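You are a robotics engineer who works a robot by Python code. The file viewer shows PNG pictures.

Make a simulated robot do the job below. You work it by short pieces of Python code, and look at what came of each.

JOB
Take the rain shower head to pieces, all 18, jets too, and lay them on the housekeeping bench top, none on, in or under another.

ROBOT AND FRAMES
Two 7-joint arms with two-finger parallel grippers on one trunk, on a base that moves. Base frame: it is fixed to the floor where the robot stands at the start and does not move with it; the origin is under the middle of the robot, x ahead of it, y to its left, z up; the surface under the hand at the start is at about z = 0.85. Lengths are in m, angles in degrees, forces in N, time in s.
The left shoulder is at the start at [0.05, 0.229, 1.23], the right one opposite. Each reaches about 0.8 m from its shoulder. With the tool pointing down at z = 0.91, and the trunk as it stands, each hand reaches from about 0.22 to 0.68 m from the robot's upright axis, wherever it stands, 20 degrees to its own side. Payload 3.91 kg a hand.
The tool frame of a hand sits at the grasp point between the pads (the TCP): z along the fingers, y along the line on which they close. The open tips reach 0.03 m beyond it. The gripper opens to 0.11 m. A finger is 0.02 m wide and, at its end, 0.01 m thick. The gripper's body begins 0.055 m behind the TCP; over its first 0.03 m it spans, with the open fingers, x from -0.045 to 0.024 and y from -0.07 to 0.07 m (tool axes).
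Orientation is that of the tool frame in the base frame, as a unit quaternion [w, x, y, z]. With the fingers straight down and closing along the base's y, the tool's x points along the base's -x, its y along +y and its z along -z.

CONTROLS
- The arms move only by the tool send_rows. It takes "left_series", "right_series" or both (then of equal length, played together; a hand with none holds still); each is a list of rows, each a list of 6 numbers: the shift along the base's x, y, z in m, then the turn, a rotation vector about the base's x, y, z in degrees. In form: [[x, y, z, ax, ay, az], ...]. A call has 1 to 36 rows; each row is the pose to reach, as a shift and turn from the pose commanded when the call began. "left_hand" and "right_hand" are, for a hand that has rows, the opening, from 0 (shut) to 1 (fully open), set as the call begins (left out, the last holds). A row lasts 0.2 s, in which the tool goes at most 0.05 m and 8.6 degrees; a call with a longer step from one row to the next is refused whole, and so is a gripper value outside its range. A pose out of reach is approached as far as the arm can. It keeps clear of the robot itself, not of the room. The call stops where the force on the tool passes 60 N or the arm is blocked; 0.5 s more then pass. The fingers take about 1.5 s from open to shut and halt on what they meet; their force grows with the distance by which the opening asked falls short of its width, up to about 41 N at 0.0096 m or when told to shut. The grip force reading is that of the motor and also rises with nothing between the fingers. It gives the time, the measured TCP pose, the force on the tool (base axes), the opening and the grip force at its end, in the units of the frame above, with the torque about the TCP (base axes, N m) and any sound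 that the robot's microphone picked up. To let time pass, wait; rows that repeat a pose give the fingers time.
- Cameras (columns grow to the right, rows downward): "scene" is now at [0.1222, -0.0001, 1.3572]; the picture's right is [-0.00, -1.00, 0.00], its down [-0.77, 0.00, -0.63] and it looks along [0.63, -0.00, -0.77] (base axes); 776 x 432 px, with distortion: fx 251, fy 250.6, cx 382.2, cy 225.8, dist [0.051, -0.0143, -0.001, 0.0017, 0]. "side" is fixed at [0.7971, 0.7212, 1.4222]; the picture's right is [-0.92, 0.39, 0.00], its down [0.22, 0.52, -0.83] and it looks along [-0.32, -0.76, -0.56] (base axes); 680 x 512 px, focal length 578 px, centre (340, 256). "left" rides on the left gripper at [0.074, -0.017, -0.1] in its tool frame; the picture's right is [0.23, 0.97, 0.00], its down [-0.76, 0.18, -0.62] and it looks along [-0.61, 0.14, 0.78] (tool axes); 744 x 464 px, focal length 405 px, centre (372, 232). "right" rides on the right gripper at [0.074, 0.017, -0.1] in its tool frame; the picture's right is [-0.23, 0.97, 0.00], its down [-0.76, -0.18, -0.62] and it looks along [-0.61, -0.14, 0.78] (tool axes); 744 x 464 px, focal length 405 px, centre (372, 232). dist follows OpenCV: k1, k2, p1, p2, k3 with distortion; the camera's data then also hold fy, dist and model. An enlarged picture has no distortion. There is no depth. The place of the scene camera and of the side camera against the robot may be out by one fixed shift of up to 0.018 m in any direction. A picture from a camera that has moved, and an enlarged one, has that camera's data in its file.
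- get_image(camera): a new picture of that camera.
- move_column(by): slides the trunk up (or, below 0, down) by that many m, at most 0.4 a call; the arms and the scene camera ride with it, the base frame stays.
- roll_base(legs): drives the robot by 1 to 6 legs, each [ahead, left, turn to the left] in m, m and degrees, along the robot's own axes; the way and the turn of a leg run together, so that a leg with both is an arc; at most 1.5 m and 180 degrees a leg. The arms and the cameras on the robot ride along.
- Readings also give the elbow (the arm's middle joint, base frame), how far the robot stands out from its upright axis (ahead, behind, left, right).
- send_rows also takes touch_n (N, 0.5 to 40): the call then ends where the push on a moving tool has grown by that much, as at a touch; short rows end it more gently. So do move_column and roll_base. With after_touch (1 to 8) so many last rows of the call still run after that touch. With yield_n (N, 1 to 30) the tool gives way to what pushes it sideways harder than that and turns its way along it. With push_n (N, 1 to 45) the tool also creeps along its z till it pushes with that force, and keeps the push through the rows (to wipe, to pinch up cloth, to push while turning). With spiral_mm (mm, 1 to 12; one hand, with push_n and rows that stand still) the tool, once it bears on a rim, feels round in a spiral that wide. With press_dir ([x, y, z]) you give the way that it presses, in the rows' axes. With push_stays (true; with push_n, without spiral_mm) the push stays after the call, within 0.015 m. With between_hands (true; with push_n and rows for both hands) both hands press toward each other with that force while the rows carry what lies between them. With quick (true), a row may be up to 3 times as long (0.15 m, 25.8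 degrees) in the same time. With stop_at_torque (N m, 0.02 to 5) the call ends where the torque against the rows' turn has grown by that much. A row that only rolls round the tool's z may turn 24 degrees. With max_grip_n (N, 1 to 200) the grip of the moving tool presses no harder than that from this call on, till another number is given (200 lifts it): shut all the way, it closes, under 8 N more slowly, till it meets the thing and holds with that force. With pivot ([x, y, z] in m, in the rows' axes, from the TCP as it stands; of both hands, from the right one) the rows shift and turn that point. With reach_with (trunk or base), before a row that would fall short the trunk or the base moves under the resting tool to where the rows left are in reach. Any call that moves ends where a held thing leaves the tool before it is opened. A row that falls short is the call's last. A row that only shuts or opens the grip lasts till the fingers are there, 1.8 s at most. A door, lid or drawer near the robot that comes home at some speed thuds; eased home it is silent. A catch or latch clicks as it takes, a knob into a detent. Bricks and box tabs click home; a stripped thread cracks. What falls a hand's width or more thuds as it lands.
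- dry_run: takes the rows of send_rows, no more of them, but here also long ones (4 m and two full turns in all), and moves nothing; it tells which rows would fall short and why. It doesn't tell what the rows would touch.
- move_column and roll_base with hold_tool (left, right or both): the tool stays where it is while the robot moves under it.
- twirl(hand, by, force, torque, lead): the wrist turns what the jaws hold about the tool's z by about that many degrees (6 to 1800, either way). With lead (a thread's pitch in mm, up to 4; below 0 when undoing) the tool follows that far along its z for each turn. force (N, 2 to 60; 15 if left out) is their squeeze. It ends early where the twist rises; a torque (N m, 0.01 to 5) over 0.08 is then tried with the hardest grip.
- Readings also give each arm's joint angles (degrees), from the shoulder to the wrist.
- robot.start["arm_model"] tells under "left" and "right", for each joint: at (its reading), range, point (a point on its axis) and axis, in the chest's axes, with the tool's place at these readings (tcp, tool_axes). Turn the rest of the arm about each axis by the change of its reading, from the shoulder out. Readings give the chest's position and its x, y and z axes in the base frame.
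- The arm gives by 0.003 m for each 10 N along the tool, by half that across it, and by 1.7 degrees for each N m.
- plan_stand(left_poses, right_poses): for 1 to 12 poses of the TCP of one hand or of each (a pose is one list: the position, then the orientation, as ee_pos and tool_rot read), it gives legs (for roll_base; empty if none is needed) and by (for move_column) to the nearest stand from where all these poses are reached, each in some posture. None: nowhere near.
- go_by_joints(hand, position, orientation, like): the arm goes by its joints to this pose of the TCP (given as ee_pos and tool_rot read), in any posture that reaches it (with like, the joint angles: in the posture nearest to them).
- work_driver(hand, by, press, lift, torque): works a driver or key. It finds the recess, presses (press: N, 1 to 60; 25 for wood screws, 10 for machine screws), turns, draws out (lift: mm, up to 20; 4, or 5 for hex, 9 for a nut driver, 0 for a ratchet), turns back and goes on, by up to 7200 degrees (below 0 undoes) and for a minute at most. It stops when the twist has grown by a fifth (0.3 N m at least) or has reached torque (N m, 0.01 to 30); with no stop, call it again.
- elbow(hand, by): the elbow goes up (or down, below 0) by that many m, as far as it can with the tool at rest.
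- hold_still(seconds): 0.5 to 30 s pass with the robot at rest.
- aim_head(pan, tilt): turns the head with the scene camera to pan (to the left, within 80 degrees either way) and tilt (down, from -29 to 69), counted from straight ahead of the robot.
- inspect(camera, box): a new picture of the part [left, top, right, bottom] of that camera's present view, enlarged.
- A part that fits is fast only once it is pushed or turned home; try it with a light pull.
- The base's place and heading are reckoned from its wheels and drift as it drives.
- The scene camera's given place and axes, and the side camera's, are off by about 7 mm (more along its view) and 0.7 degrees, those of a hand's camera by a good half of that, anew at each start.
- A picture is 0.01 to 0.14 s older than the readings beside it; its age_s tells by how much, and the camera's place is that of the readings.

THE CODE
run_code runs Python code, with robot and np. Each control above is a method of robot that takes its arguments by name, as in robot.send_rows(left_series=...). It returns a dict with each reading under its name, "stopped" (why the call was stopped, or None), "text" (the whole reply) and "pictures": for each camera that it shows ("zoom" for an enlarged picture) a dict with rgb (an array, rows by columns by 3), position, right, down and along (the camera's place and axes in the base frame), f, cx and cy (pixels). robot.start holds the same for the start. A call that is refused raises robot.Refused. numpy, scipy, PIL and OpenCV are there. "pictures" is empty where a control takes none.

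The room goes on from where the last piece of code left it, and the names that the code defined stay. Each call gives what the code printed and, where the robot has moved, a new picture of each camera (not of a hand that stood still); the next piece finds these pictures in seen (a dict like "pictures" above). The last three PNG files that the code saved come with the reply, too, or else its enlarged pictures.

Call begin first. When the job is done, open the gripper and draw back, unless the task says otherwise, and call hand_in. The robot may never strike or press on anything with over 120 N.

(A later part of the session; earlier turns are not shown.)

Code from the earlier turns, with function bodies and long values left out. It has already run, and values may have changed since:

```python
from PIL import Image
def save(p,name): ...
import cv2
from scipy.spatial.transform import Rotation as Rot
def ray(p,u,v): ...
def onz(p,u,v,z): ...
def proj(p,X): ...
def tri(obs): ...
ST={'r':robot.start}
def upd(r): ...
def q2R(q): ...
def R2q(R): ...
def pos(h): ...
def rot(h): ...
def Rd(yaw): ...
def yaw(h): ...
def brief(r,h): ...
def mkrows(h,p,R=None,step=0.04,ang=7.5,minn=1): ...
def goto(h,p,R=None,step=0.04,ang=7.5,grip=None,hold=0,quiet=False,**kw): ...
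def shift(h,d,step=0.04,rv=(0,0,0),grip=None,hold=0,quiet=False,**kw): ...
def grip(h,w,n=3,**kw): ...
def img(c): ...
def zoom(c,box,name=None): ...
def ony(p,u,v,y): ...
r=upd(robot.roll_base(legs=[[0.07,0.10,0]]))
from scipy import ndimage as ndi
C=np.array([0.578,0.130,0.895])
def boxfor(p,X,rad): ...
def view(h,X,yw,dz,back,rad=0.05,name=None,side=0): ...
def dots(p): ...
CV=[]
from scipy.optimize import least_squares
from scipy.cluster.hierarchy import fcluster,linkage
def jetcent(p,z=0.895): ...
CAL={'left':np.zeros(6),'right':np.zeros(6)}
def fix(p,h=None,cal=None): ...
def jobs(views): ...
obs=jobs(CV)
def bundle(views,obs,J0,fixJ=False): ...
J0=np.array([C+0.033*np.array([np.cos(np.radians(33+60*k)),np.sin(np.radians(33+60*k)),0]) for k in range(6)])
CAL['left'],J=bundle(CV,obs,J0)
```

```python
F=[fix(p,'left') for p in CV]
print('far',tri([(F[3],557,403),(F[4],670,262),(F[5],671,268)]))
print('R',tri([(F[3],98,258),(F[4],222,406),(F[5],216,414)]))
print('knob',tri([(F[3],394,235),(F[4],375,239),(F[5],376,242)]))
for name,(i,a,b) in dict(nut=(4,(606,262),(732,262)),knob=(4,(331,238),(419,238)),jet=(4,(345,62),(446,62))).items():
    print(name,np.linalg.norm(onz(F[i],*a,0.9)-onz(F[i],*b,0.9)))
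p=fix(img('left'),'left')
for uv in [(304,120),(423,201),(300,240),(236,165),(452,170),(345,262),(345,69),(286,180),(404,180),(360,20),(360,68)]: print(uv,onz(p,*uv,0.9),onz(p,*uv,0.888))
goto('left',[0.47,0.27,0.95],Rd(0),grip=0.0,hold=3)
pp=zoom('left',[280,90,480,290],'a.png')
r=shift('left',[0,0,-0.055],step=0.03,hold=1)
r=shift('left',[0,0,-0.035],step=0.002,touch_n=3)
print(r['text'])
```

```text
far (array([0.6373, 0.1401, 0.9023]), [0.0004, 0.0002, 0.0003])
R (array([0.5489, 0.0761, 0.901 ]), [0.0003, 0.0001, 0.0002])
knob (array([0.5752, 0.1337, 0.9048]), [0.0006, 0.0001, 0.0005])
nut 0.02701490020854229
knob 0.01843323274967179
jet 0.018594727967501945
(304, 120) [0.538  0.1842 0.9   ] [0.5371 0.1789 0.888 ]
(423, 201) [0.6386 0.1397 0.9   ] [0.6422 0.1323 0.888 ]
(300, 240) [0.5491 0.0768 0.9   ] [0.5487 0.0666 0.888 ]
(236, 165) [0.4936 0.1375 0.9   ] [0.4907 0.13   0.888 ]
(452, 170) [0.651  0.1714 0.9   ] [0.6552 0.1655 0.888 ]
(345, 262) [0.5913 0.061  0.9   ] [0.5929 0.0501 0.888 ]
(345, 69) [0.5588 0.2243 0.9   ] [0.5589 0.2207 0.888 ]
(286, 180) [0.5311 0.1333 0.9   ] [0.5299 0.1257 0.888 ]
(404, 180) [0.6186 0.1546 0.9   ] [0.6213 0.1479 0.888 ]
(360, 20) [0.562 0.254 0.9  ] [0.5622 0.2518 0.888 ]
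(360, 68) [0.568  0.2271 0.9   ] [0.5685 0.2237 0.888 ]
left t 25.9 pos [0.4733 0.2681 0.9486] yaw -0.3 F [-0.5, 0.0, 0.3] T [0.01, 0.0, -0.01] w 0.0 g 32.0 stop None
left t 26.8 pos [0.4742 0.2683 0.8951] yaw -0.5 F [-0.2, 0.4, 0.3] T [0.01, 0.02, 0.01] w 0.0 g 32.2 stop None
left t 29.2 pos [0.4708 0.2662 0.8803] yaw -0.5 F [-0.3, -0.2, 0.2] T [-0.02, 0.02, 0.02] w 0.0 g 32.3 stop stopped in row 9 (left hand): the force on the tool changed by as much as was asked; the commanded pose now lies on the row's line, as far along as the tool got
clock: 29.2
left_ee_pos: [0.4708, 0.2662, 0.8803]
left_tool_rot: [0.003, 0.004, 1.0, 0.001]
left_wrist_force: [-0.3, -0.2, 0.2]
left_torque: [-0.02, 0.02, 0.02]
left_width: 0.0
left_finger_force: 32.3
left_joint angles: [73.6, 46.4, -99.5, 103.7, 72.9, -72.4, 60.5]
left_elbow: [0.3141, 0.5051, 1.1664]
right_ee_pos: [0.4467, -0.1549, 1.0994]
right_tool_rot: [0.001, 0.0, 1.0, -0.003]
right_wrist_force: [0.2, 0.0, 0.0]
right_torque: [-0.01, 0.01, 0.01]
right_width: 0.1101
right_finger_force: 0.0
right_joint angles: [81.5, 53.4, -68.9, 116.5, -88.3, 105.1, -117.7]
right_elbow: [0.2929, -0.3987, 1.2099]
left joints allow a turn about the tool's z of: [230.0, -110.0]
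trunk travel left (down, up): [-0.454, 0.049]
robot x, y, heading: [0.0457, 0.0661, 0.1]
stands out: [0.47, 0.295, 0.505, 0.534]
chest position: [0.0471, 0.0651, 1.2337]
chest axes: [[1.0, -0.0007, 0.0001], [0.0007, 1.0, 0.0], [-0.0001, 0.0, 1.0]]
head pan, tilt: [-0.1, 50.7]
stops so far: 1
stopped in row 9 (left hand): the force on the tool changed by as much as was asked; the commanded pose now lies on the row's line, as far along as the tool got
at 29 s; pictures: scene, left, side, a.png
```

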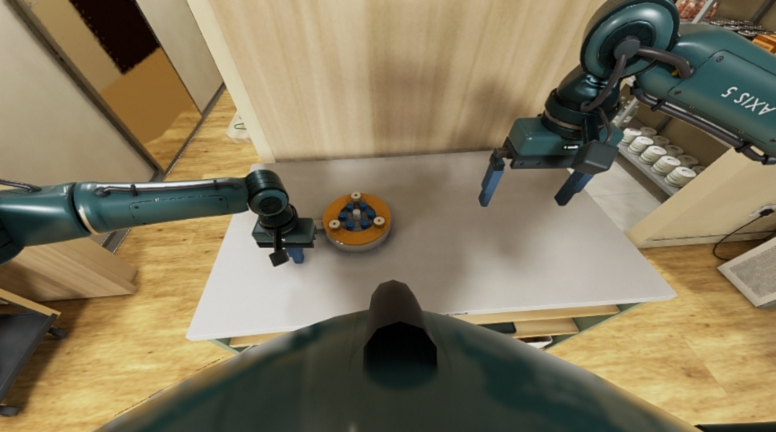

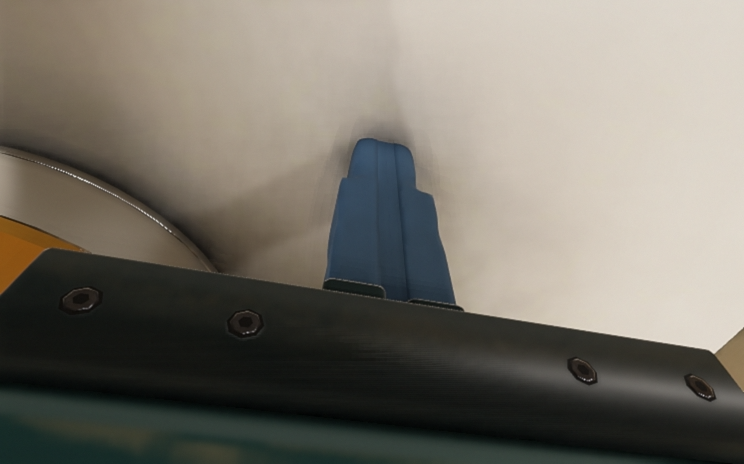

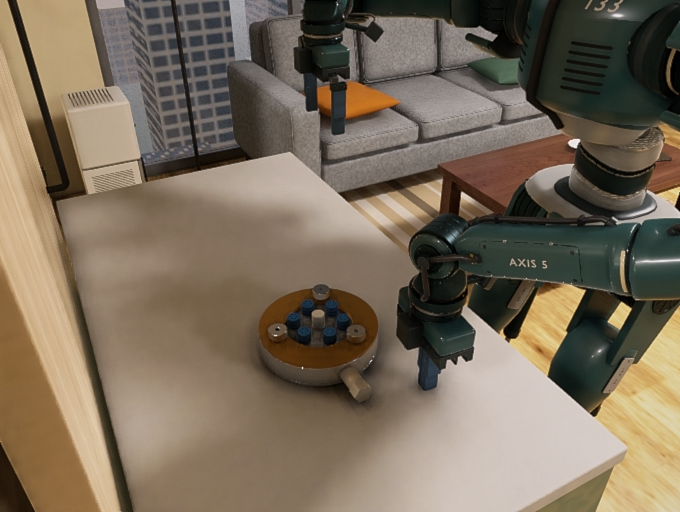

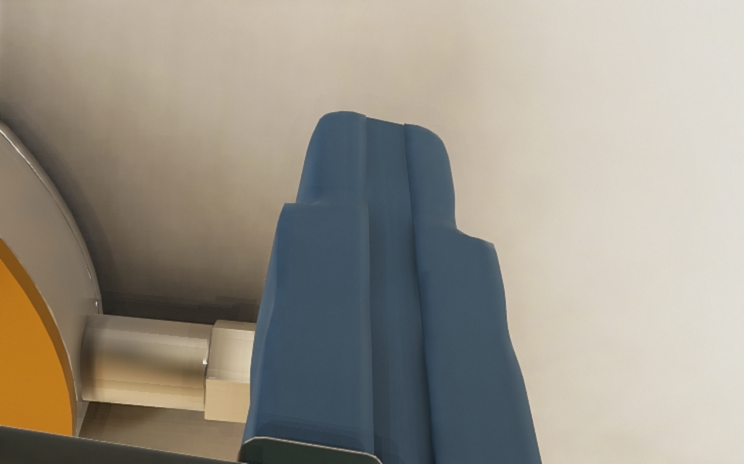

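```python
q=fix(pp,'left')
for t in ([0.01,0,0.03],[0.01,0.01,0.03],[0.01,-0.01,0.03]): print(t,proj(q,pp['tp']+pp['tR'].apply(t)),proj(pp,pp['tp']+pp['tR'].apply(t)))
def fine(h,p,R=None,tol=0.0007,n=3,quiet=False):
    for i in range(n):
        e=np.array(p)-pos(h)
        er=0 if R is None else np.degrees((R*rot(h).inv()).magnitude())
        if np.linalg.norm(e)<tol and er<0.6: break
        r=goto(h,p,R,hold=1,quiet=True)
        if r['stopped']: break
    if not quiet: brief(ST['r'],h)
shift('left',[0,0,0.09],hold=0)
NR=np.array([0.5489,0.0761,0.901]);NF=np.array([0.6373,0.1401,0.902]);NL=np.array([0.5382,0.185,0.901])
goto('left',[*NR[:2],0.97],Rd(0),hold=1)
fine('left',[*NR[:2],0.945],Rd(0))
r=shift('left',[0,0,-0.022],step=0.001,touch_n=2.5)
zoom('side',[260,230,400,350],'a.png')
r=shift('left',[0,0,0.03],hold=1)
```

```text
[0.01, 0, 0.03] [386.8758 124.2891] [367.3822 131.892 ]
[0.01, 0.01, 0.03] [449.9404 137.7933] [430.3475 145.2691]
[0.01, -0.01, 0.03] [322.5456 110.5139] [303.1582 118.2476]
left t 30.3 pos [0.4706 0.2654 0.9706] yaw -0.6 F [0.3, -0.6, -0.1] T [-0.01, -0.01, -0.01] w 0.0 g 31.9 stop None
left t 32.0 pos [0.5497 0.0773 0.9688] yaw 0.1 F [0.1, -0.5, -0.1] T [0.0, 0.0, -0.02] w 0.0 g 31.6 stop None
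left t 32.9 pos [0.5494 0.0761 0.9447] yaw 0.2 F [0.5, 0.8, -0.2] T [0.0, -0.01, 0.0] w 0.0 g 31.6 stop None
left t 36.2 pos [0.5489 0.0763 0.9337] yaw 0.2 F [1.4, 0.3, 0.1] T [0.0, 0.0, 0.0] w 0.0 g 31.9 stop stopped in row 14 (left hand): the force on the tool changed by as much as was asked; the commanded pose now lies on the row's line, as far along as the tool got
left t 36.8 pos [0.5484 0.0755 0.9635] yaw 0.1 F [0.5, 0.6, -0.4] T [-0.01, 0.0, 0.0] w 0.0 g 31.9 stop None
at 37 s; pictures: scene, left, side, a.png
```

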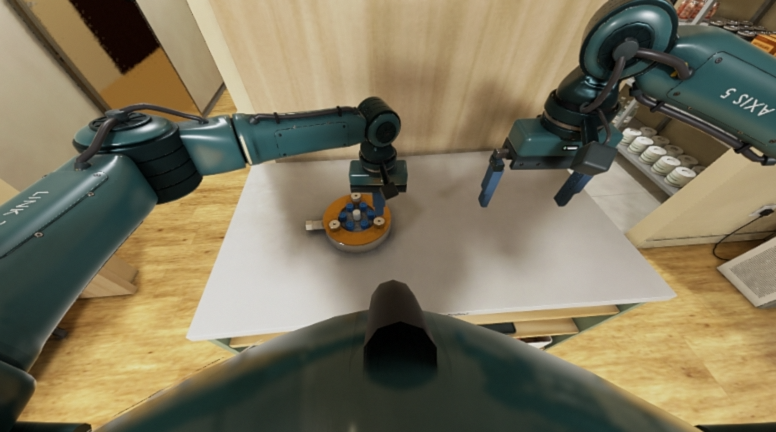

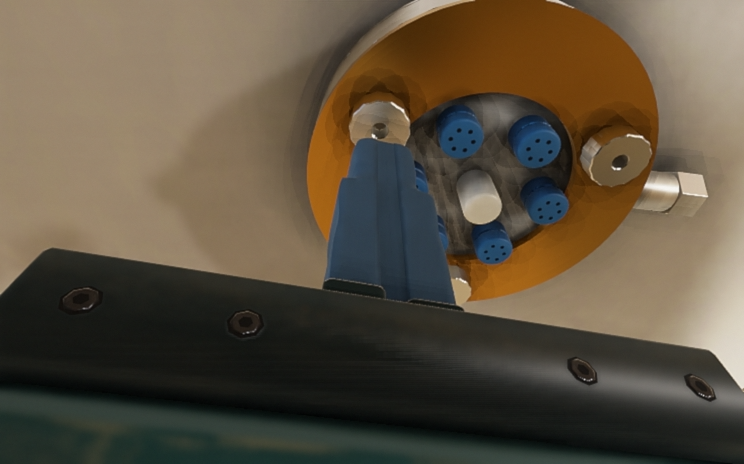

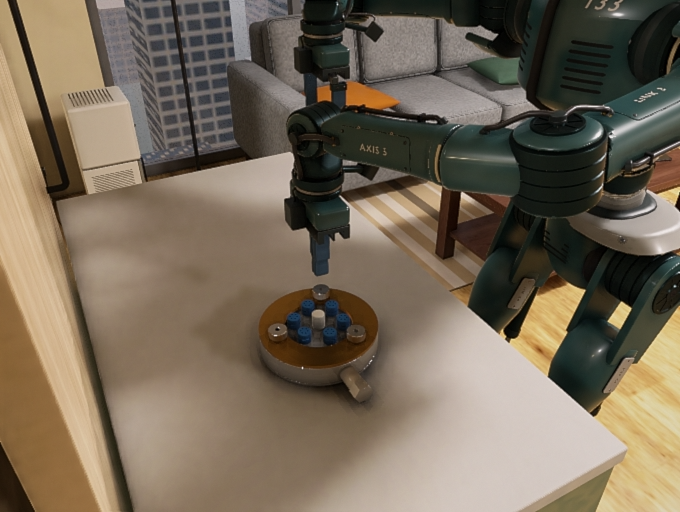

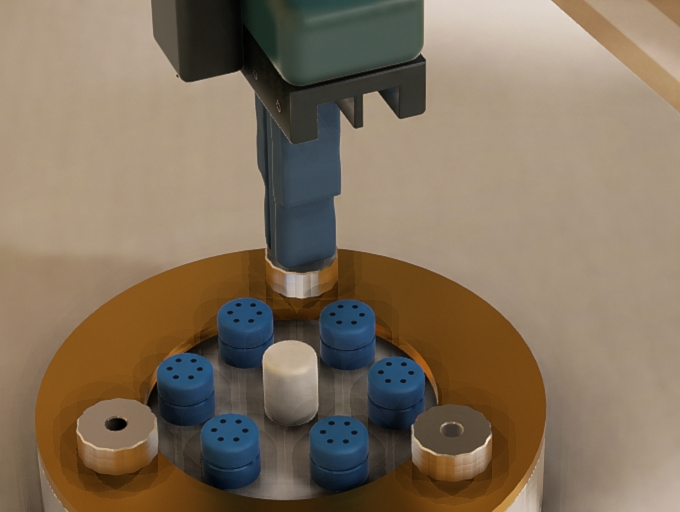

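```python
CAL['left'][2]-=0.002
J[:,2]=0.902; C=J.mean(0)
for N_ in (NR,NF,NL): N_[2]=0.9035
def overlay(p,pts,name,circ=[]):
    im=np.ascontiguousarray(p['rgb'].copy())
    for X in pts:
        u,v=proj(p,X); cv2.drawMarker(im,(int(round(u)),int(round(v))),(255,0,0),cv2.MARKER_CROSS,10,1)
    for X,r in circ:
        P=np.array([proj(p,np.array(X)+r*np.array([np.cos(a),np.sin(a),0])) for a in np.linspace(0,2*np.pi,60)])
        cv2.polylines(im,[np.round(P).astype(np.int32)],True,(0,255,0),1)
    Image.fromarray(im).save(name)
k=4
goto('left',[*J[k,:2],0.955],Rd(5.5),grip=0.0255/0.11,hold=3)
fine('left',[*J[k,:2],0.941],Rd(5.5))
p=fix(zoom('left',[270,60,530,230]),'left')
overlay(p,list(J),'a.png',[(j,0.0093) for j in J])
zoom('side',[270,250,380,350],'b.png')
```

```text
left t 37.7 pos [0.5801 0.0992 0.9553] yaw 5.7 F [-0.6, 0.0, -0.7] T [0.0, 0.03, 0.02] w 0.0258 g 0.1 stop None
left t 39.4 pos [0.5772 0.0991 0.9406] yaw 5.7 F [0.3, -0.6, -0.3] T [-0.03, -0.02, 0.01] w 0.0258 g 0.0 stop None
at 39 s; pictures: scene, left, side, a.png, b.png
```

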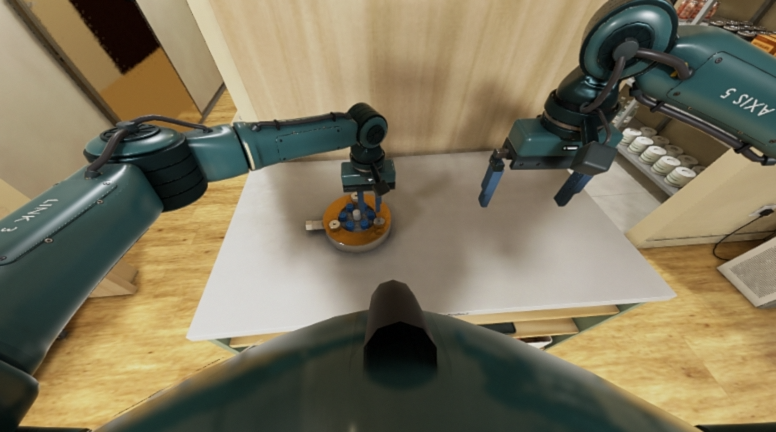

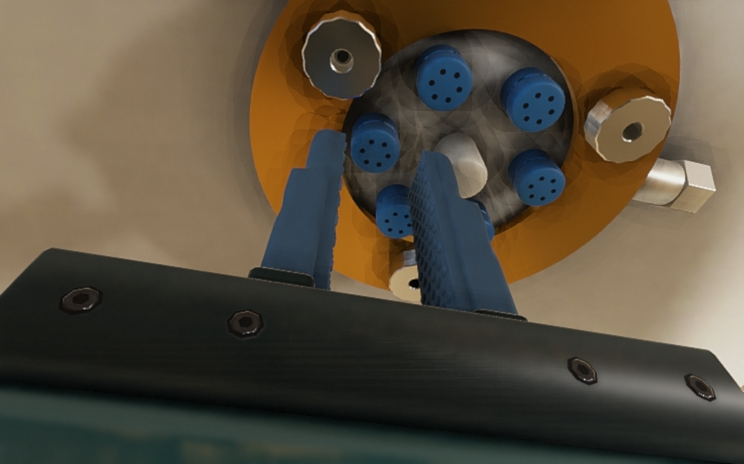

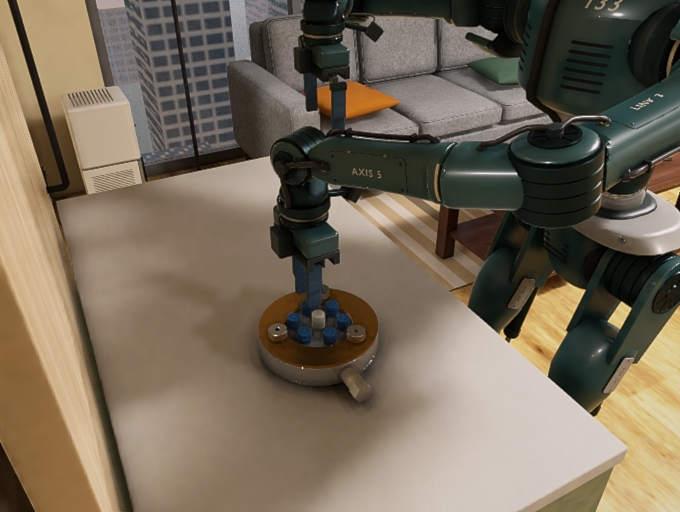

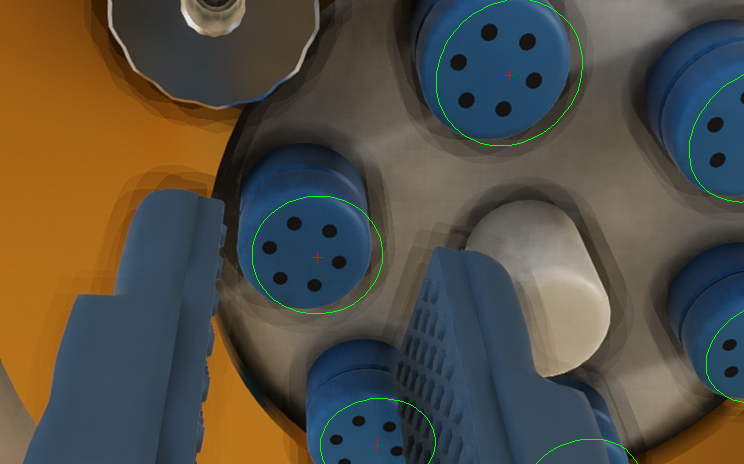

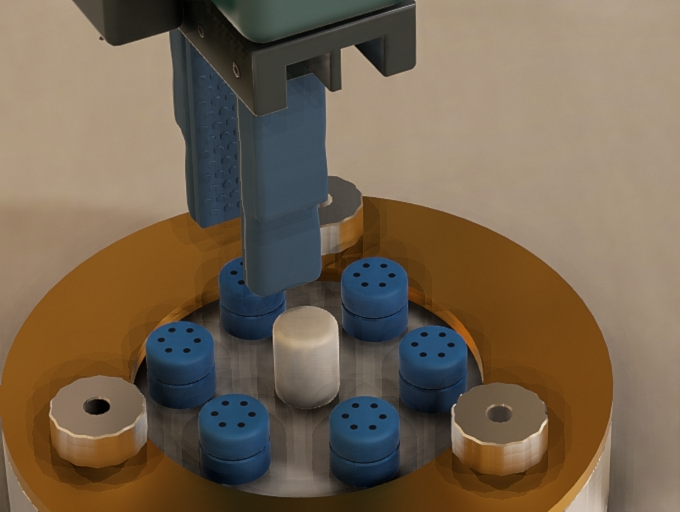

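```python
EST={h:[np.array(ST['r'][h+'_ee_pos']),q2R(ST['r'][h+'_tool_rot']),1] for h in('left','right')}
def mpos(h): return np.array(ST['r'][h+'_ee_pos'],float)
def mrot(h): return q2R(ST['r'][h+'_tool_rot'])
def pos(h): return EST[h][0].copy()
def rot(h): return EST[h][1]
def reset(h): EST[h]=[mpos(h),mrot(h),1]
def send(h,rows,grip=None,quiet=False,**kw):
    a={h+'_series':[list(map(float,x)) for x in rows]}
    if grip is not None: a[h+'_hand']=float(np.clip(grip/0.11,0,1))
    r=upd(robot.send_rows(**a,**kw))
    p=EST[h][0]+np.array(rows[-1][:3]); R=Rot.from_rotvec(rows[-1][3:],degrees=True)*EST[h][1]
    e=mpos(h)-p; er=(mrot(h)*R.inv()).as_rotvec()
    if r['stopped'] or 'out of reach' in r['text'] or 'push_n' in kw or 'yield_n' in kw or np.linalg.norm(e)>0.006 or np.linalg.norm(er)>0.04:
        if not r['stopped']: print('  (reset est)',e,np.degrees(er))
        reset(h)
    else:
        n=min(EST[h][2]+1,5); EST[h]=[p+e/n,Rot.from_rotvec(er/n)*R,n]
    if 'out of reach' in r['text']: print([l for l in r['text'].split('\n') if 'reach' in l])
    snd=[l for l in r['text'].split('\n') if 'sound' in l or 'heard' in l or 'left the' in l]
    if snd: print(snd)
    if not quiet or r['stopped']: brief(r,h)
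    return r
def brief(r,h):
    st=r['stopped']
    print(h,'t',r.get('clock'),'meas',np.array(r[h+'_ee_pos']),'est',pos(h),'yaw %.1f'%yaw(h),'F',r.get(h+'_mean force',r[h+'_wrist_force']),'T',r[h+'_torque'],'w',r[h+'_width'],'g',r[h+'_finger_force'],'' if not st else 'STOP '+st[:90])
def goto(h,p,R=None,step=0.04,ang=7.5,grip=None,hold=0,quiet=False,**kw):
    rows=mkrows(h,p,R,step,ang); rows+=[rows[-1]]*hold
    assert len(rows)<=36,len(rows)
    return send(h,rows,grip,quiet,**kw)
def shift(h,d,step=0.04,rv=(0,0,0),grip=None,hold=0,quiet=False,ang=7.5,**kw):
    d=np.array(d,float);rv=np.array(rv,float)
    n=max(1,int(np.ceil(np.linalg.norm(d)/step-1e-6)),int(np.ceil(np.linalg.norm(rv)/ang-1e-6)))
    rows=[list(np.r_[d,rv]*(i+1)/n) for i in range(n)]; rows+=[rows[-1]]*hold
    return send(h,rows,grip,quiet,**kw)
def grip(h,w,n=3,**kw): return send(h,[[0]*6]*n,w,**kw)
def tag(p,h):
    # camera re-expressed at the filtered tool pose, with the mount correction
    mp,mR=mpos(h),mrot(h); dR=rot(h)*mR.inv(); q=dict(p)
    q['position']=pos(h)+dR.apply(np.array(p['position'])-mp)
    for k in('right','down','along'): q[k]=dR.apply(p[k])
    q['tp']=pos(h);q['tR']=rot(h); q['raw']=dict(q)
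    return fix(q,h)
def img(c):
    p=robot.get_image(camera=c)['pictures'][c]
    return tag(p,c) if c in('left','right') else p
def zoom(c,box,name=None):
    p=robot.inspect(camera=c,box=[int(b) for b in box])['pictures']['zoom']
    if name: save(p,name)
    return tag(p,c) if c in('left','right') else p
def seejet(h,X,z=0.902):
    p=zoom(h,[270,60,530,230])
    js=jetcent(p,z)
    c=min(js,key=lambda j:np.linalg.norm(j[0]-X[:2]))[0]
    print('jet seen',c,'vs',X[:2],'rel tool',c-pos(h)[:2]); return c
c=seejet('left',J[4])
goto('left',[*c,0.938],Rd(5.5),hold=2)
c=seejet('left',J[4])
r=goto('left',[*c,0.9245],Rd(5.5),step=0.002,touch_n=3)
zoom('left',[270,60,530,230],'a.png')
zoom('side',[270,250,380,350],'b.png')
```

```text
jet seen [0.5784 0.097 ] vs [0.5781 0.0988] rel tool [ 0.0012 -0.0021]
left t 40.1 meas [0.5776 0.0983 0.9394] est [0.578  0.0977 0.9387] yaw 5.3 F [-0.03, -0.29, -0.39] T [-0.02, 0.0, -0.01] w 0.0258 g 0.0 
jet seen [0.5773 0.0973] vs [0.5781 0.0988] rel tool [-0.0007 -0.0004]
left t 42.1 meas [0.5768 0.0957 0.9242] est [0.5771 0.0968 0.9244] yaw 5.5 F [0.4, -1.0, 0.7] T [0.03, 0.0, 0.01] w 0.0258 g 0.0
at 42 s; pictures: scene, left, side, a.png, b.png
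```

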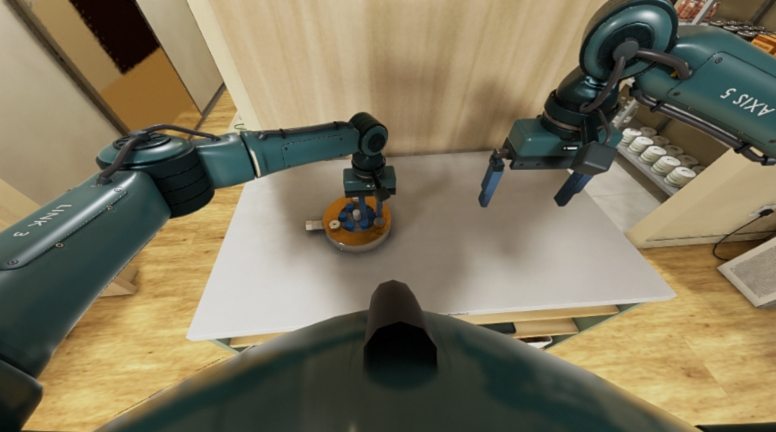

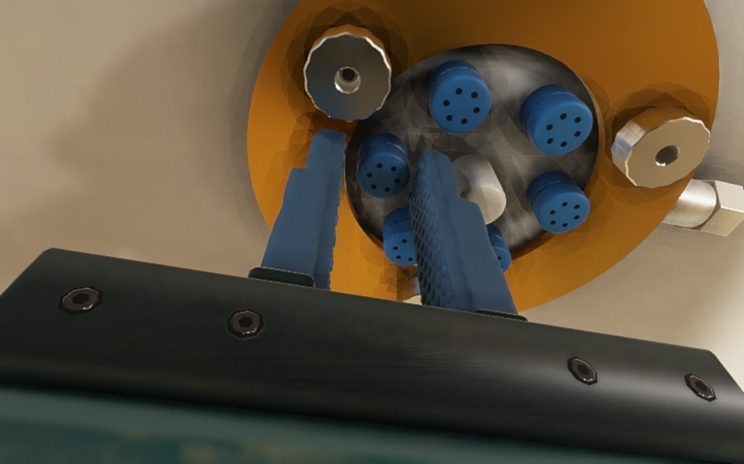

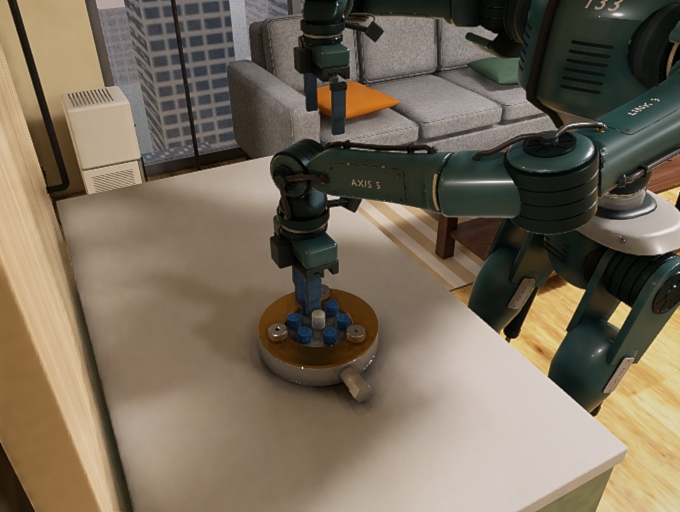

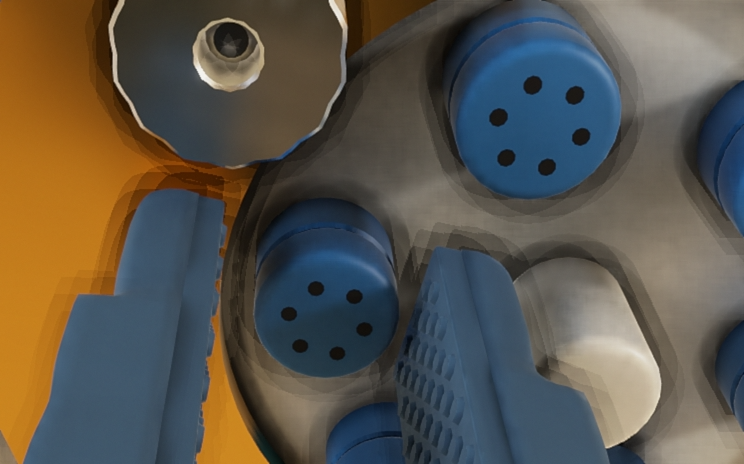

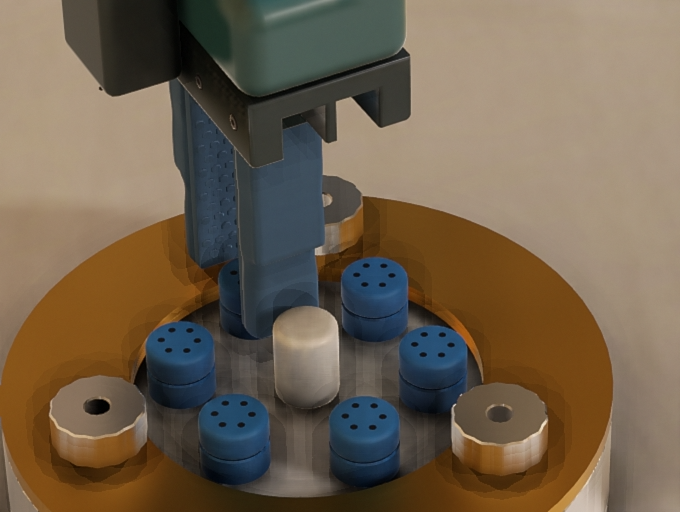

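```python
c=seejet('left',J[4])
goto('left',[*c,0.9235],hold=1)
r=grip('left',0.0,n=6,max_grip_n=18)
for i in range(4):
    r=shift('left',[0,0,0.0015],step=0.0005,hold=2,touch_n=6)
    if r['stopped'] or r['left_wrist_force'][2]<-6: break
print(r['text'])
zoom('left',[270,60,530,230],'a.png')
zoom('side',[250,250,400,400],'b.png')
```

```text
jet seen [0.5781 0.0991] vs [0.5781 0.0988] rel tool [0.001  0.0024]
left t 42.5 meas [0.5778 0.0991 0.9238] est [0.578  0.0991 0.9236] yaw 5.4 F [1.0, 0.1, -0.1] T [0.01, 0.0, -0.01] w 0.0258 g 0.1 
left t 44.5 meas [0.5778 0.0989 0.9238] est [0.578  0.0991 0.9236] yaw 5.4 F [0.28, -0.2, 0.11] T [-0.01, 0.01, -0.02] w 0.018 g 15.5 
left t 45.7 meas [0.5777 0.0989 0.9238] est [0.5779 0.099  0.9249] yaw 5.4 F [1.98, -1.69, -3.77] T [-0.06, -0.05, -0.05] w 0.0181 g 15.9 
left t 46.9 meas [0.5777 0.099  0.9238] est [0.5779 0.099  0.9258] yaw 5.4 F [2.54, -3.17, -4.51] T [-0.07, -0.08, -0.01] w 0.0181 g 15.4 
['heard: pop']
left t 48.1 meas [0.5795 0.0993 0.9274] est [0.5782 0.0991 0.9274] yaw 5.4 F [-0.29, -0.68, -0.06] T [-0.02, -0.01, -0.03] w 0.0181 g 15.6 
left t 49.3 meas [0.5779 0.0984 0.9306] est [0.5781 0.0989 0.9292] yaw 5.5 F [1.65, -0.8, -0.09] T [-0.03, -0.06, 0.0] w 0.0181 g 15.7 
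clock: 49.3
left_ee_pos: [0.5779, 0.0984, 0.9306]
left_tool_rot: [0.0, -0.048, 0.999, -0.002]
left_wrist_force: [1.1, -0.2, 0.3]
left_mean force: [1.65, -0.8, -0.09]
left_torque: [-0.03, -0.06, 0.0]
left_width: 0.0181
left_finger_force: 15.7
left_joint angles: [78.3, 11.3, -93.4, 66.8, 81.7, -80.1, 62.0]
left_elbow: [0.4006, 0.3351, 1.1729]
right_ee_pos: [0.4475, -0.1557, 1.0992]
right_tool_rot: [0.001, 0.0, 1.0, -0.003]
right_wrist_force: [0.2, 0.3, -0.5]
right_mean force: [0.13, 0.2, 0.28]
right_torque: [0.04, -0.04, 0.02]
right_width: 0.1101
right_finger_force: 0.0
right_joint angles: [81.1, 53.4, -69.1, 116.6, -88.7, 104.8, -117.7]
right_elbow: [0.2952, -0.4025, 1.214]
left joints allow a turn about the tool's z of: [230.0, -110.0]
trunk travel left (down, up): [-0.455, 0.048]
robot x, y, heading: [0.0457, 0.0661, 0.1]
stands out: [0.578, 0.295, 0.334, 0.534]
chest position: [0.0465, 0.0645, 1.2372]
chest axes: [[1.0, -0.0007, -0.0002], [0.0007, 1.0, 0.0001], [0.0002, -0.0001, 1.0]]
head pan, tilt: [-0.1, 50.7]
stops so far: 1
at 49 s; pictures: scene, left, side, a.png, b.png
```

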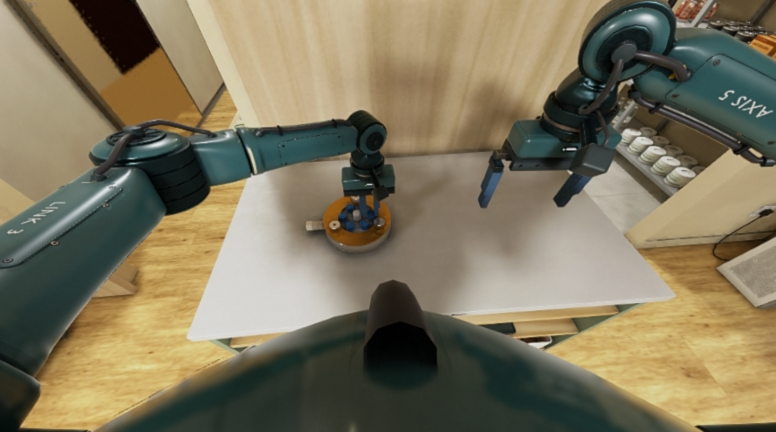

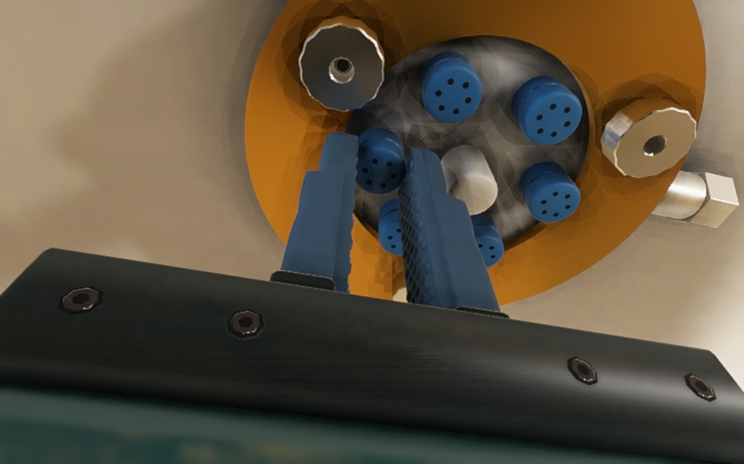

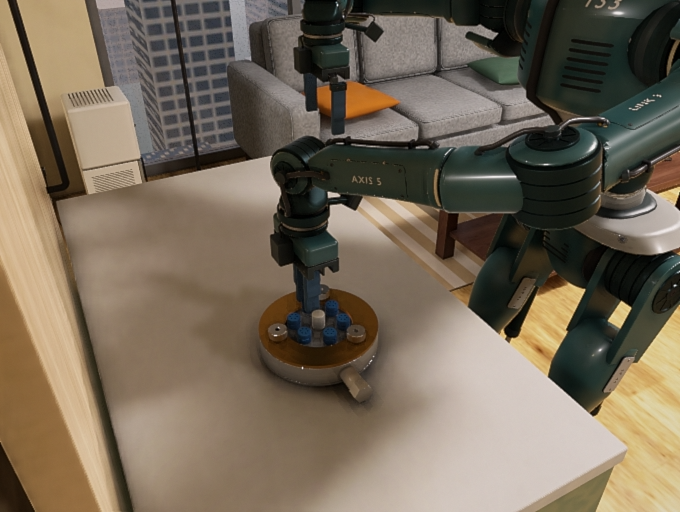

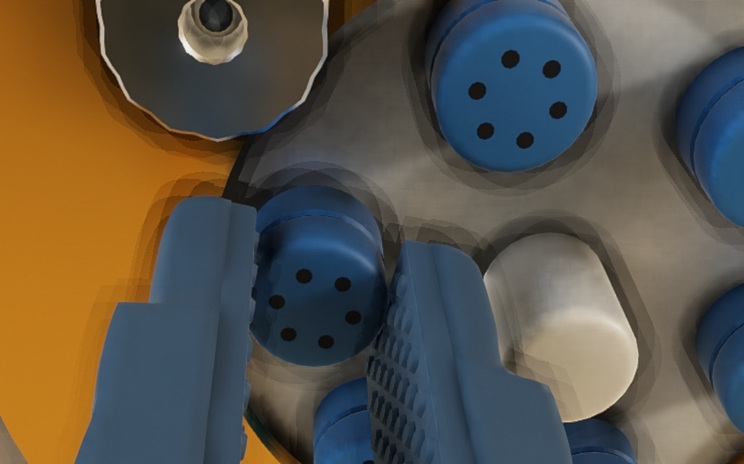

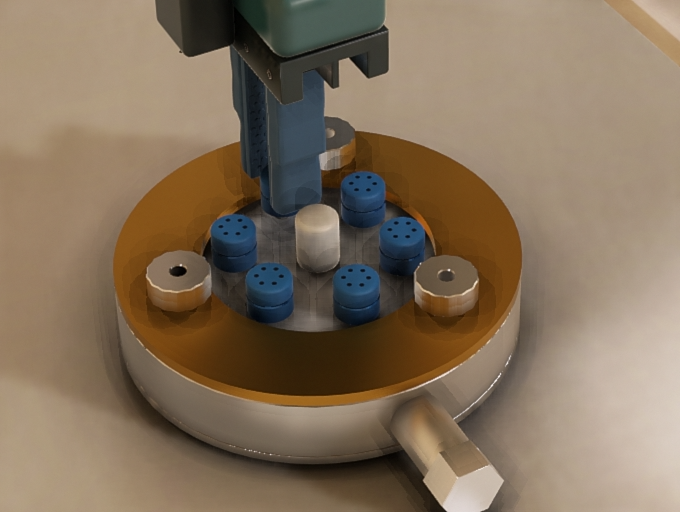

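```python
r=shift('left',[0,0,0.016],step=0.002,hold=1,touch_n=5)
r=shift('left',[0,0,0.035],step=0.01,hold=1)
zoom('left',[270,20,570,230],'a.png')
zoom('side',[260,220,390,360],'b.png')
```

```text
left t 51.3 meas [0.5779 0.0984 0.9463] est [0.5781 0.0988 0.9454] yaw 5.4 F [0.5, -1.1, -0.2] T [0.0, -0.02, -0.01] w 0.018 g 15.7 
left t 52.5 meas [0.5784 0.0997 0.9813] est [0.5782 0.099  0.9806] yaw 5.5 F [-0.4, 0.1, 0.9] T [0.04, 0.01, 0.0] w 0.018 g 15.4
at 53 s; pictures: scene, left, side, a.png, b.png
```

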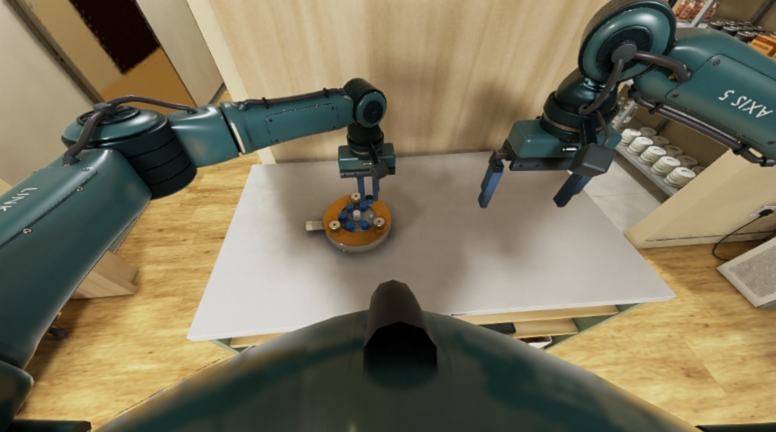

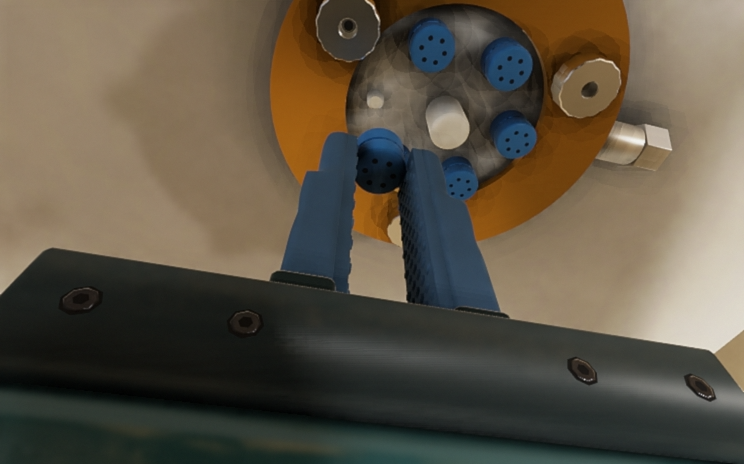

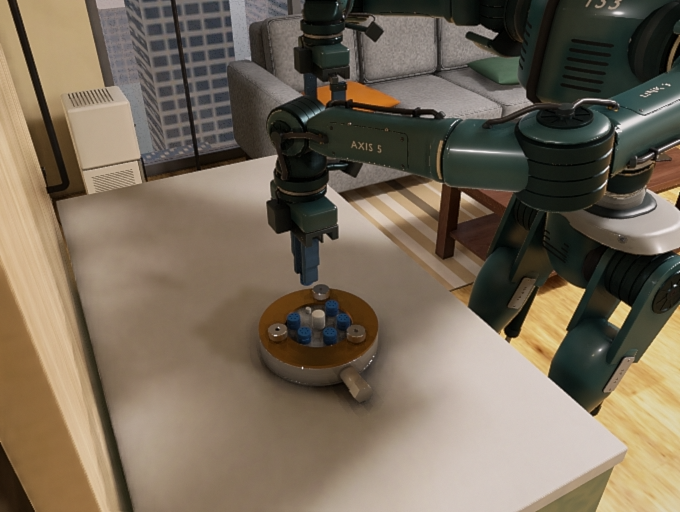

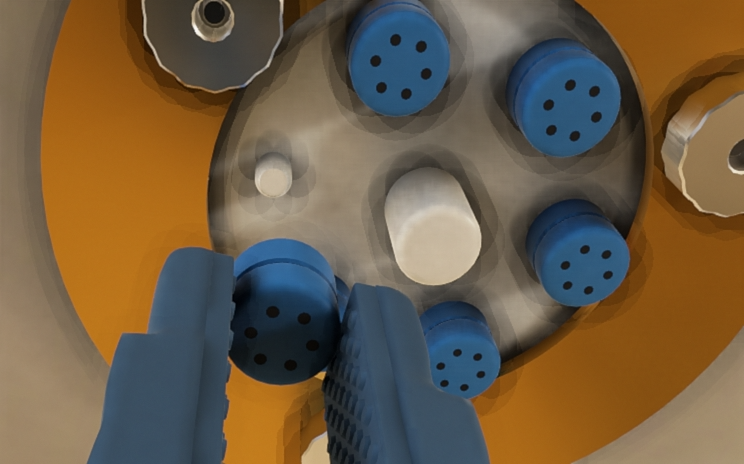

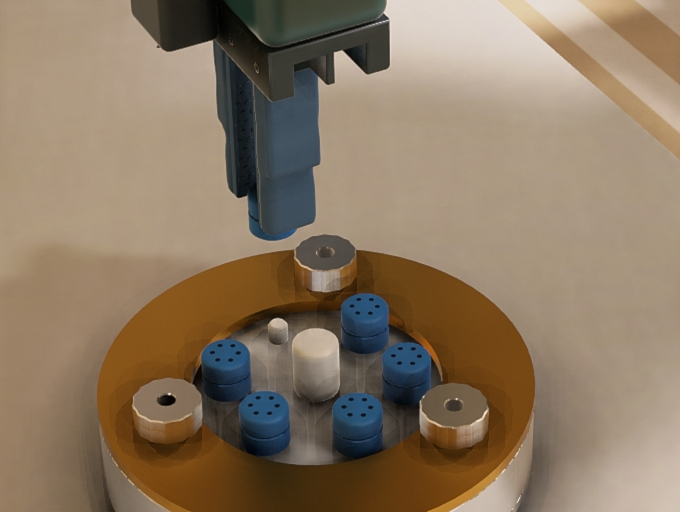

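```python
def place(h,xy,zc,yw,openw,zt=None,margin=0.007,up=0.07,touch=2.0,over=0.005):
    zt=pos(h)[2] if zt is None else zt
    goto(h,[*xy,zt],Rd(yw),step=0.03,quiet=True)
    goto(h,[*xy,zc+margin],Rd(yw),step=0.02,hold=1,quiet=True)
    r=shift(h,[0,0,-margin-over],step=0.001,touch_n=touch)
    if not r['stopped']:
        print('NO TOUCH'); return False
    grip(h,openw,n=4,quiet=True)
    shift(h,[0,0,0.015],step=0.005,quiet=True)
    shift(h,[0,0,up-0.015],step=0.03,hold=1,quiet=True)
    return True
place('left',[0.39,0.05],0.890,0,0.0255)
zoom('side',[380,260,520,370],'b.png')
```

```text
left t 58.1 meas [0.3886 0.0506 0.89  ] est [0.3886 0.0506 0.89  ] yaw -0.1 F [-0.2, 0.0, 0.6] T [-0.01, 0.0, 0.02] w 0.018 g 16.2 STOP stopped in row 9 (left hand): the force on the tool changed by as much as was asked; the c
at 61 s; pictures: scene, left, side, b.png
```

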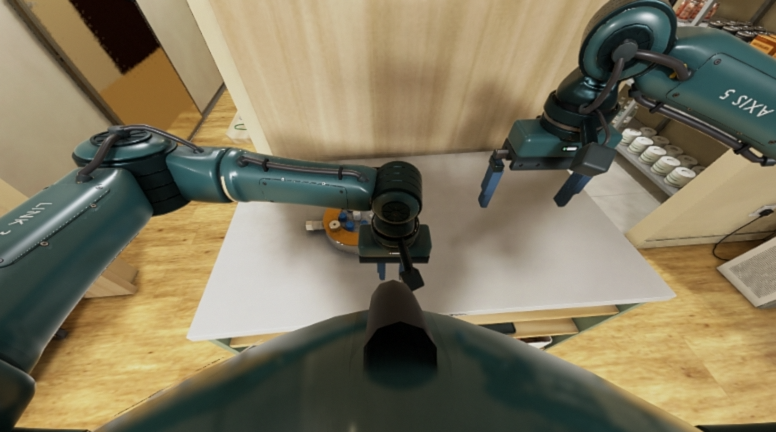

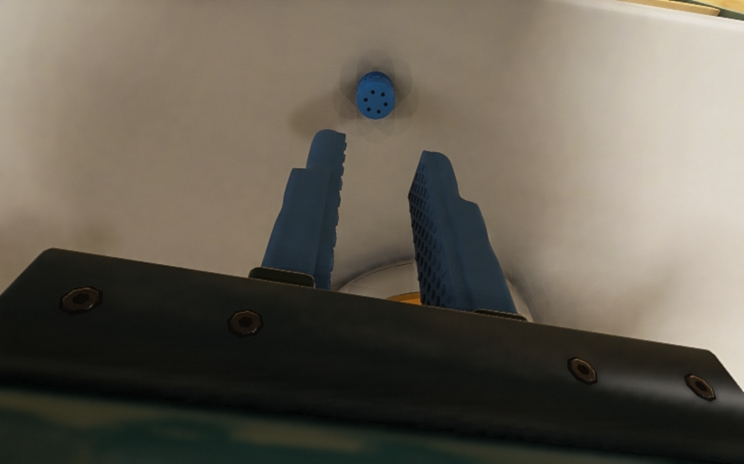

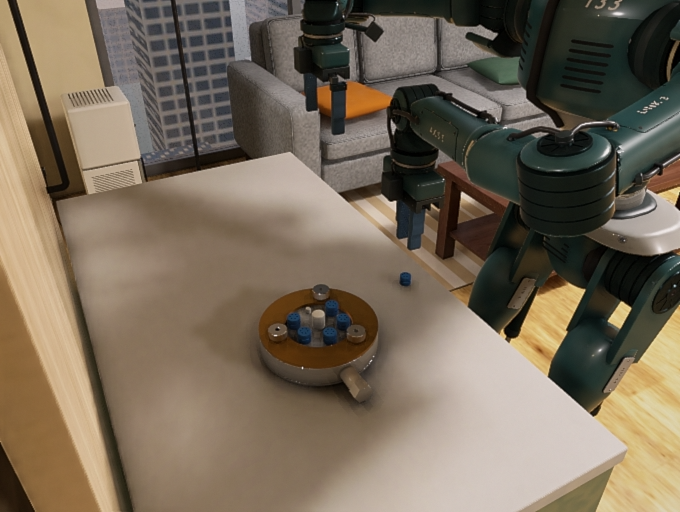

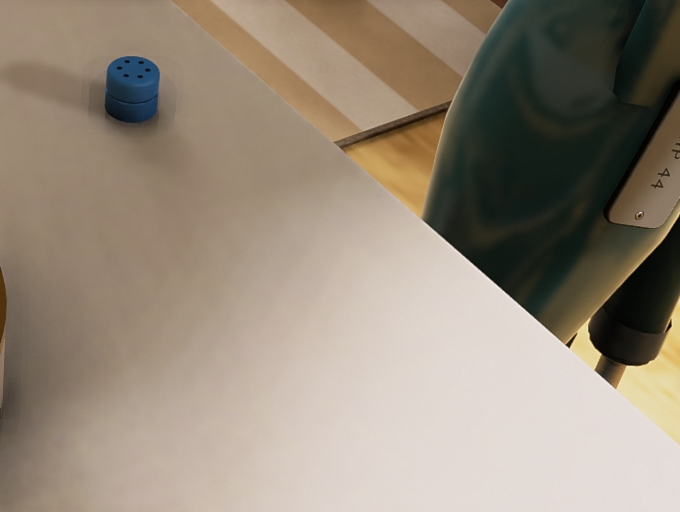

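```python
def pulljet(k,yw):
    h='left'
    goto(h,[*pos(h)[:2],max(pos(h)[2],0.965)],quiet=True)
    goto(h,[*J[k,:2],0.965],Rd(yw),grip=0.0255,quiet=True)
    goto(h,[*J[k,:2],0.942],Rd(yw),step=0.012,hold=2,quiet=True)
    c=seejet(h,J[k]); assert np.linalg.norm(c-J[k,:2])<0.005
    goto(h,[*c,0.939],Rd(yw),hold=2,quiet=True)
    c=(seejet(h,J[k])+c)/2
    r=goto(h,[*c,0.9235],Rd(yw),step=0.002,touch_n=3,quiet=True)
    if r['stopped']: return False
    c=seejet(h,J[k])
    goto(h,[*c,0.9235],hold=1,quiet=True)
    r=grip(h,0.0,n=6,max_grip_n=18)
    if not 0.016<r['left_width']<0.020: return False
    r=shift(h,[0,0,0.007],step=0.0005,hold=1,touch_n=9)
    if r['stopped']: return False
    r=shift(h,[0,0,0.014],step=0.002,hold=1,touch_n=5,quiet=True)
    if r['stopped']: return False
    r=shift(h,[0,0,0.03],step=0.01,hold=1)
    return r['left_width']>0.016
if pulljet(1,5.5):
    zoom('left',[270,20,570,230],'a.png')
    place('left',[0.387,0.095],0.890,0,0.0255)
```

```text
jet seen [0.5699 0.1681] vs [0.5714 0.1693] rel tool [-0.0017 -0.001 ]
jet seen [0.5715 0.1677] vs [0.5714 0.1693] rel tool [ 0.0015 -0.0004]
jet seen [0.5437 0.1478] vs [0.5714 0.1693] rel tool [-0.027  -0.0202]
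  (reset est) [ 0.0044  0.0075 -0.0006] [ 0.9559 -0.7805  0.8082]
['heard: pop']
left t 70.1 meas [0.5476 0.1565 0.9245] est [0.5478 0.1559 0.9237] yaw 6.2 F [6.56, 13.97, 2.47] T [0.38, -0.2, 0.04] w 0.0182 g 15.3 
left t 72.7 meas [0.5461 0.1559 0.9231] est [0.5461 0.1559 0.9231] yaw 6.4 F [0.7, 2.3, -0.3] T [0.05, -0.01, 0.0] w 0.018 g 14.8 STOP stopped in row 10 (left hand): the force on the tool changed by as much as was asked; the
at 73 s; pictures: scene, left, side, 093_zoom.png, 095_zoom.png, 097_zoom.png
```

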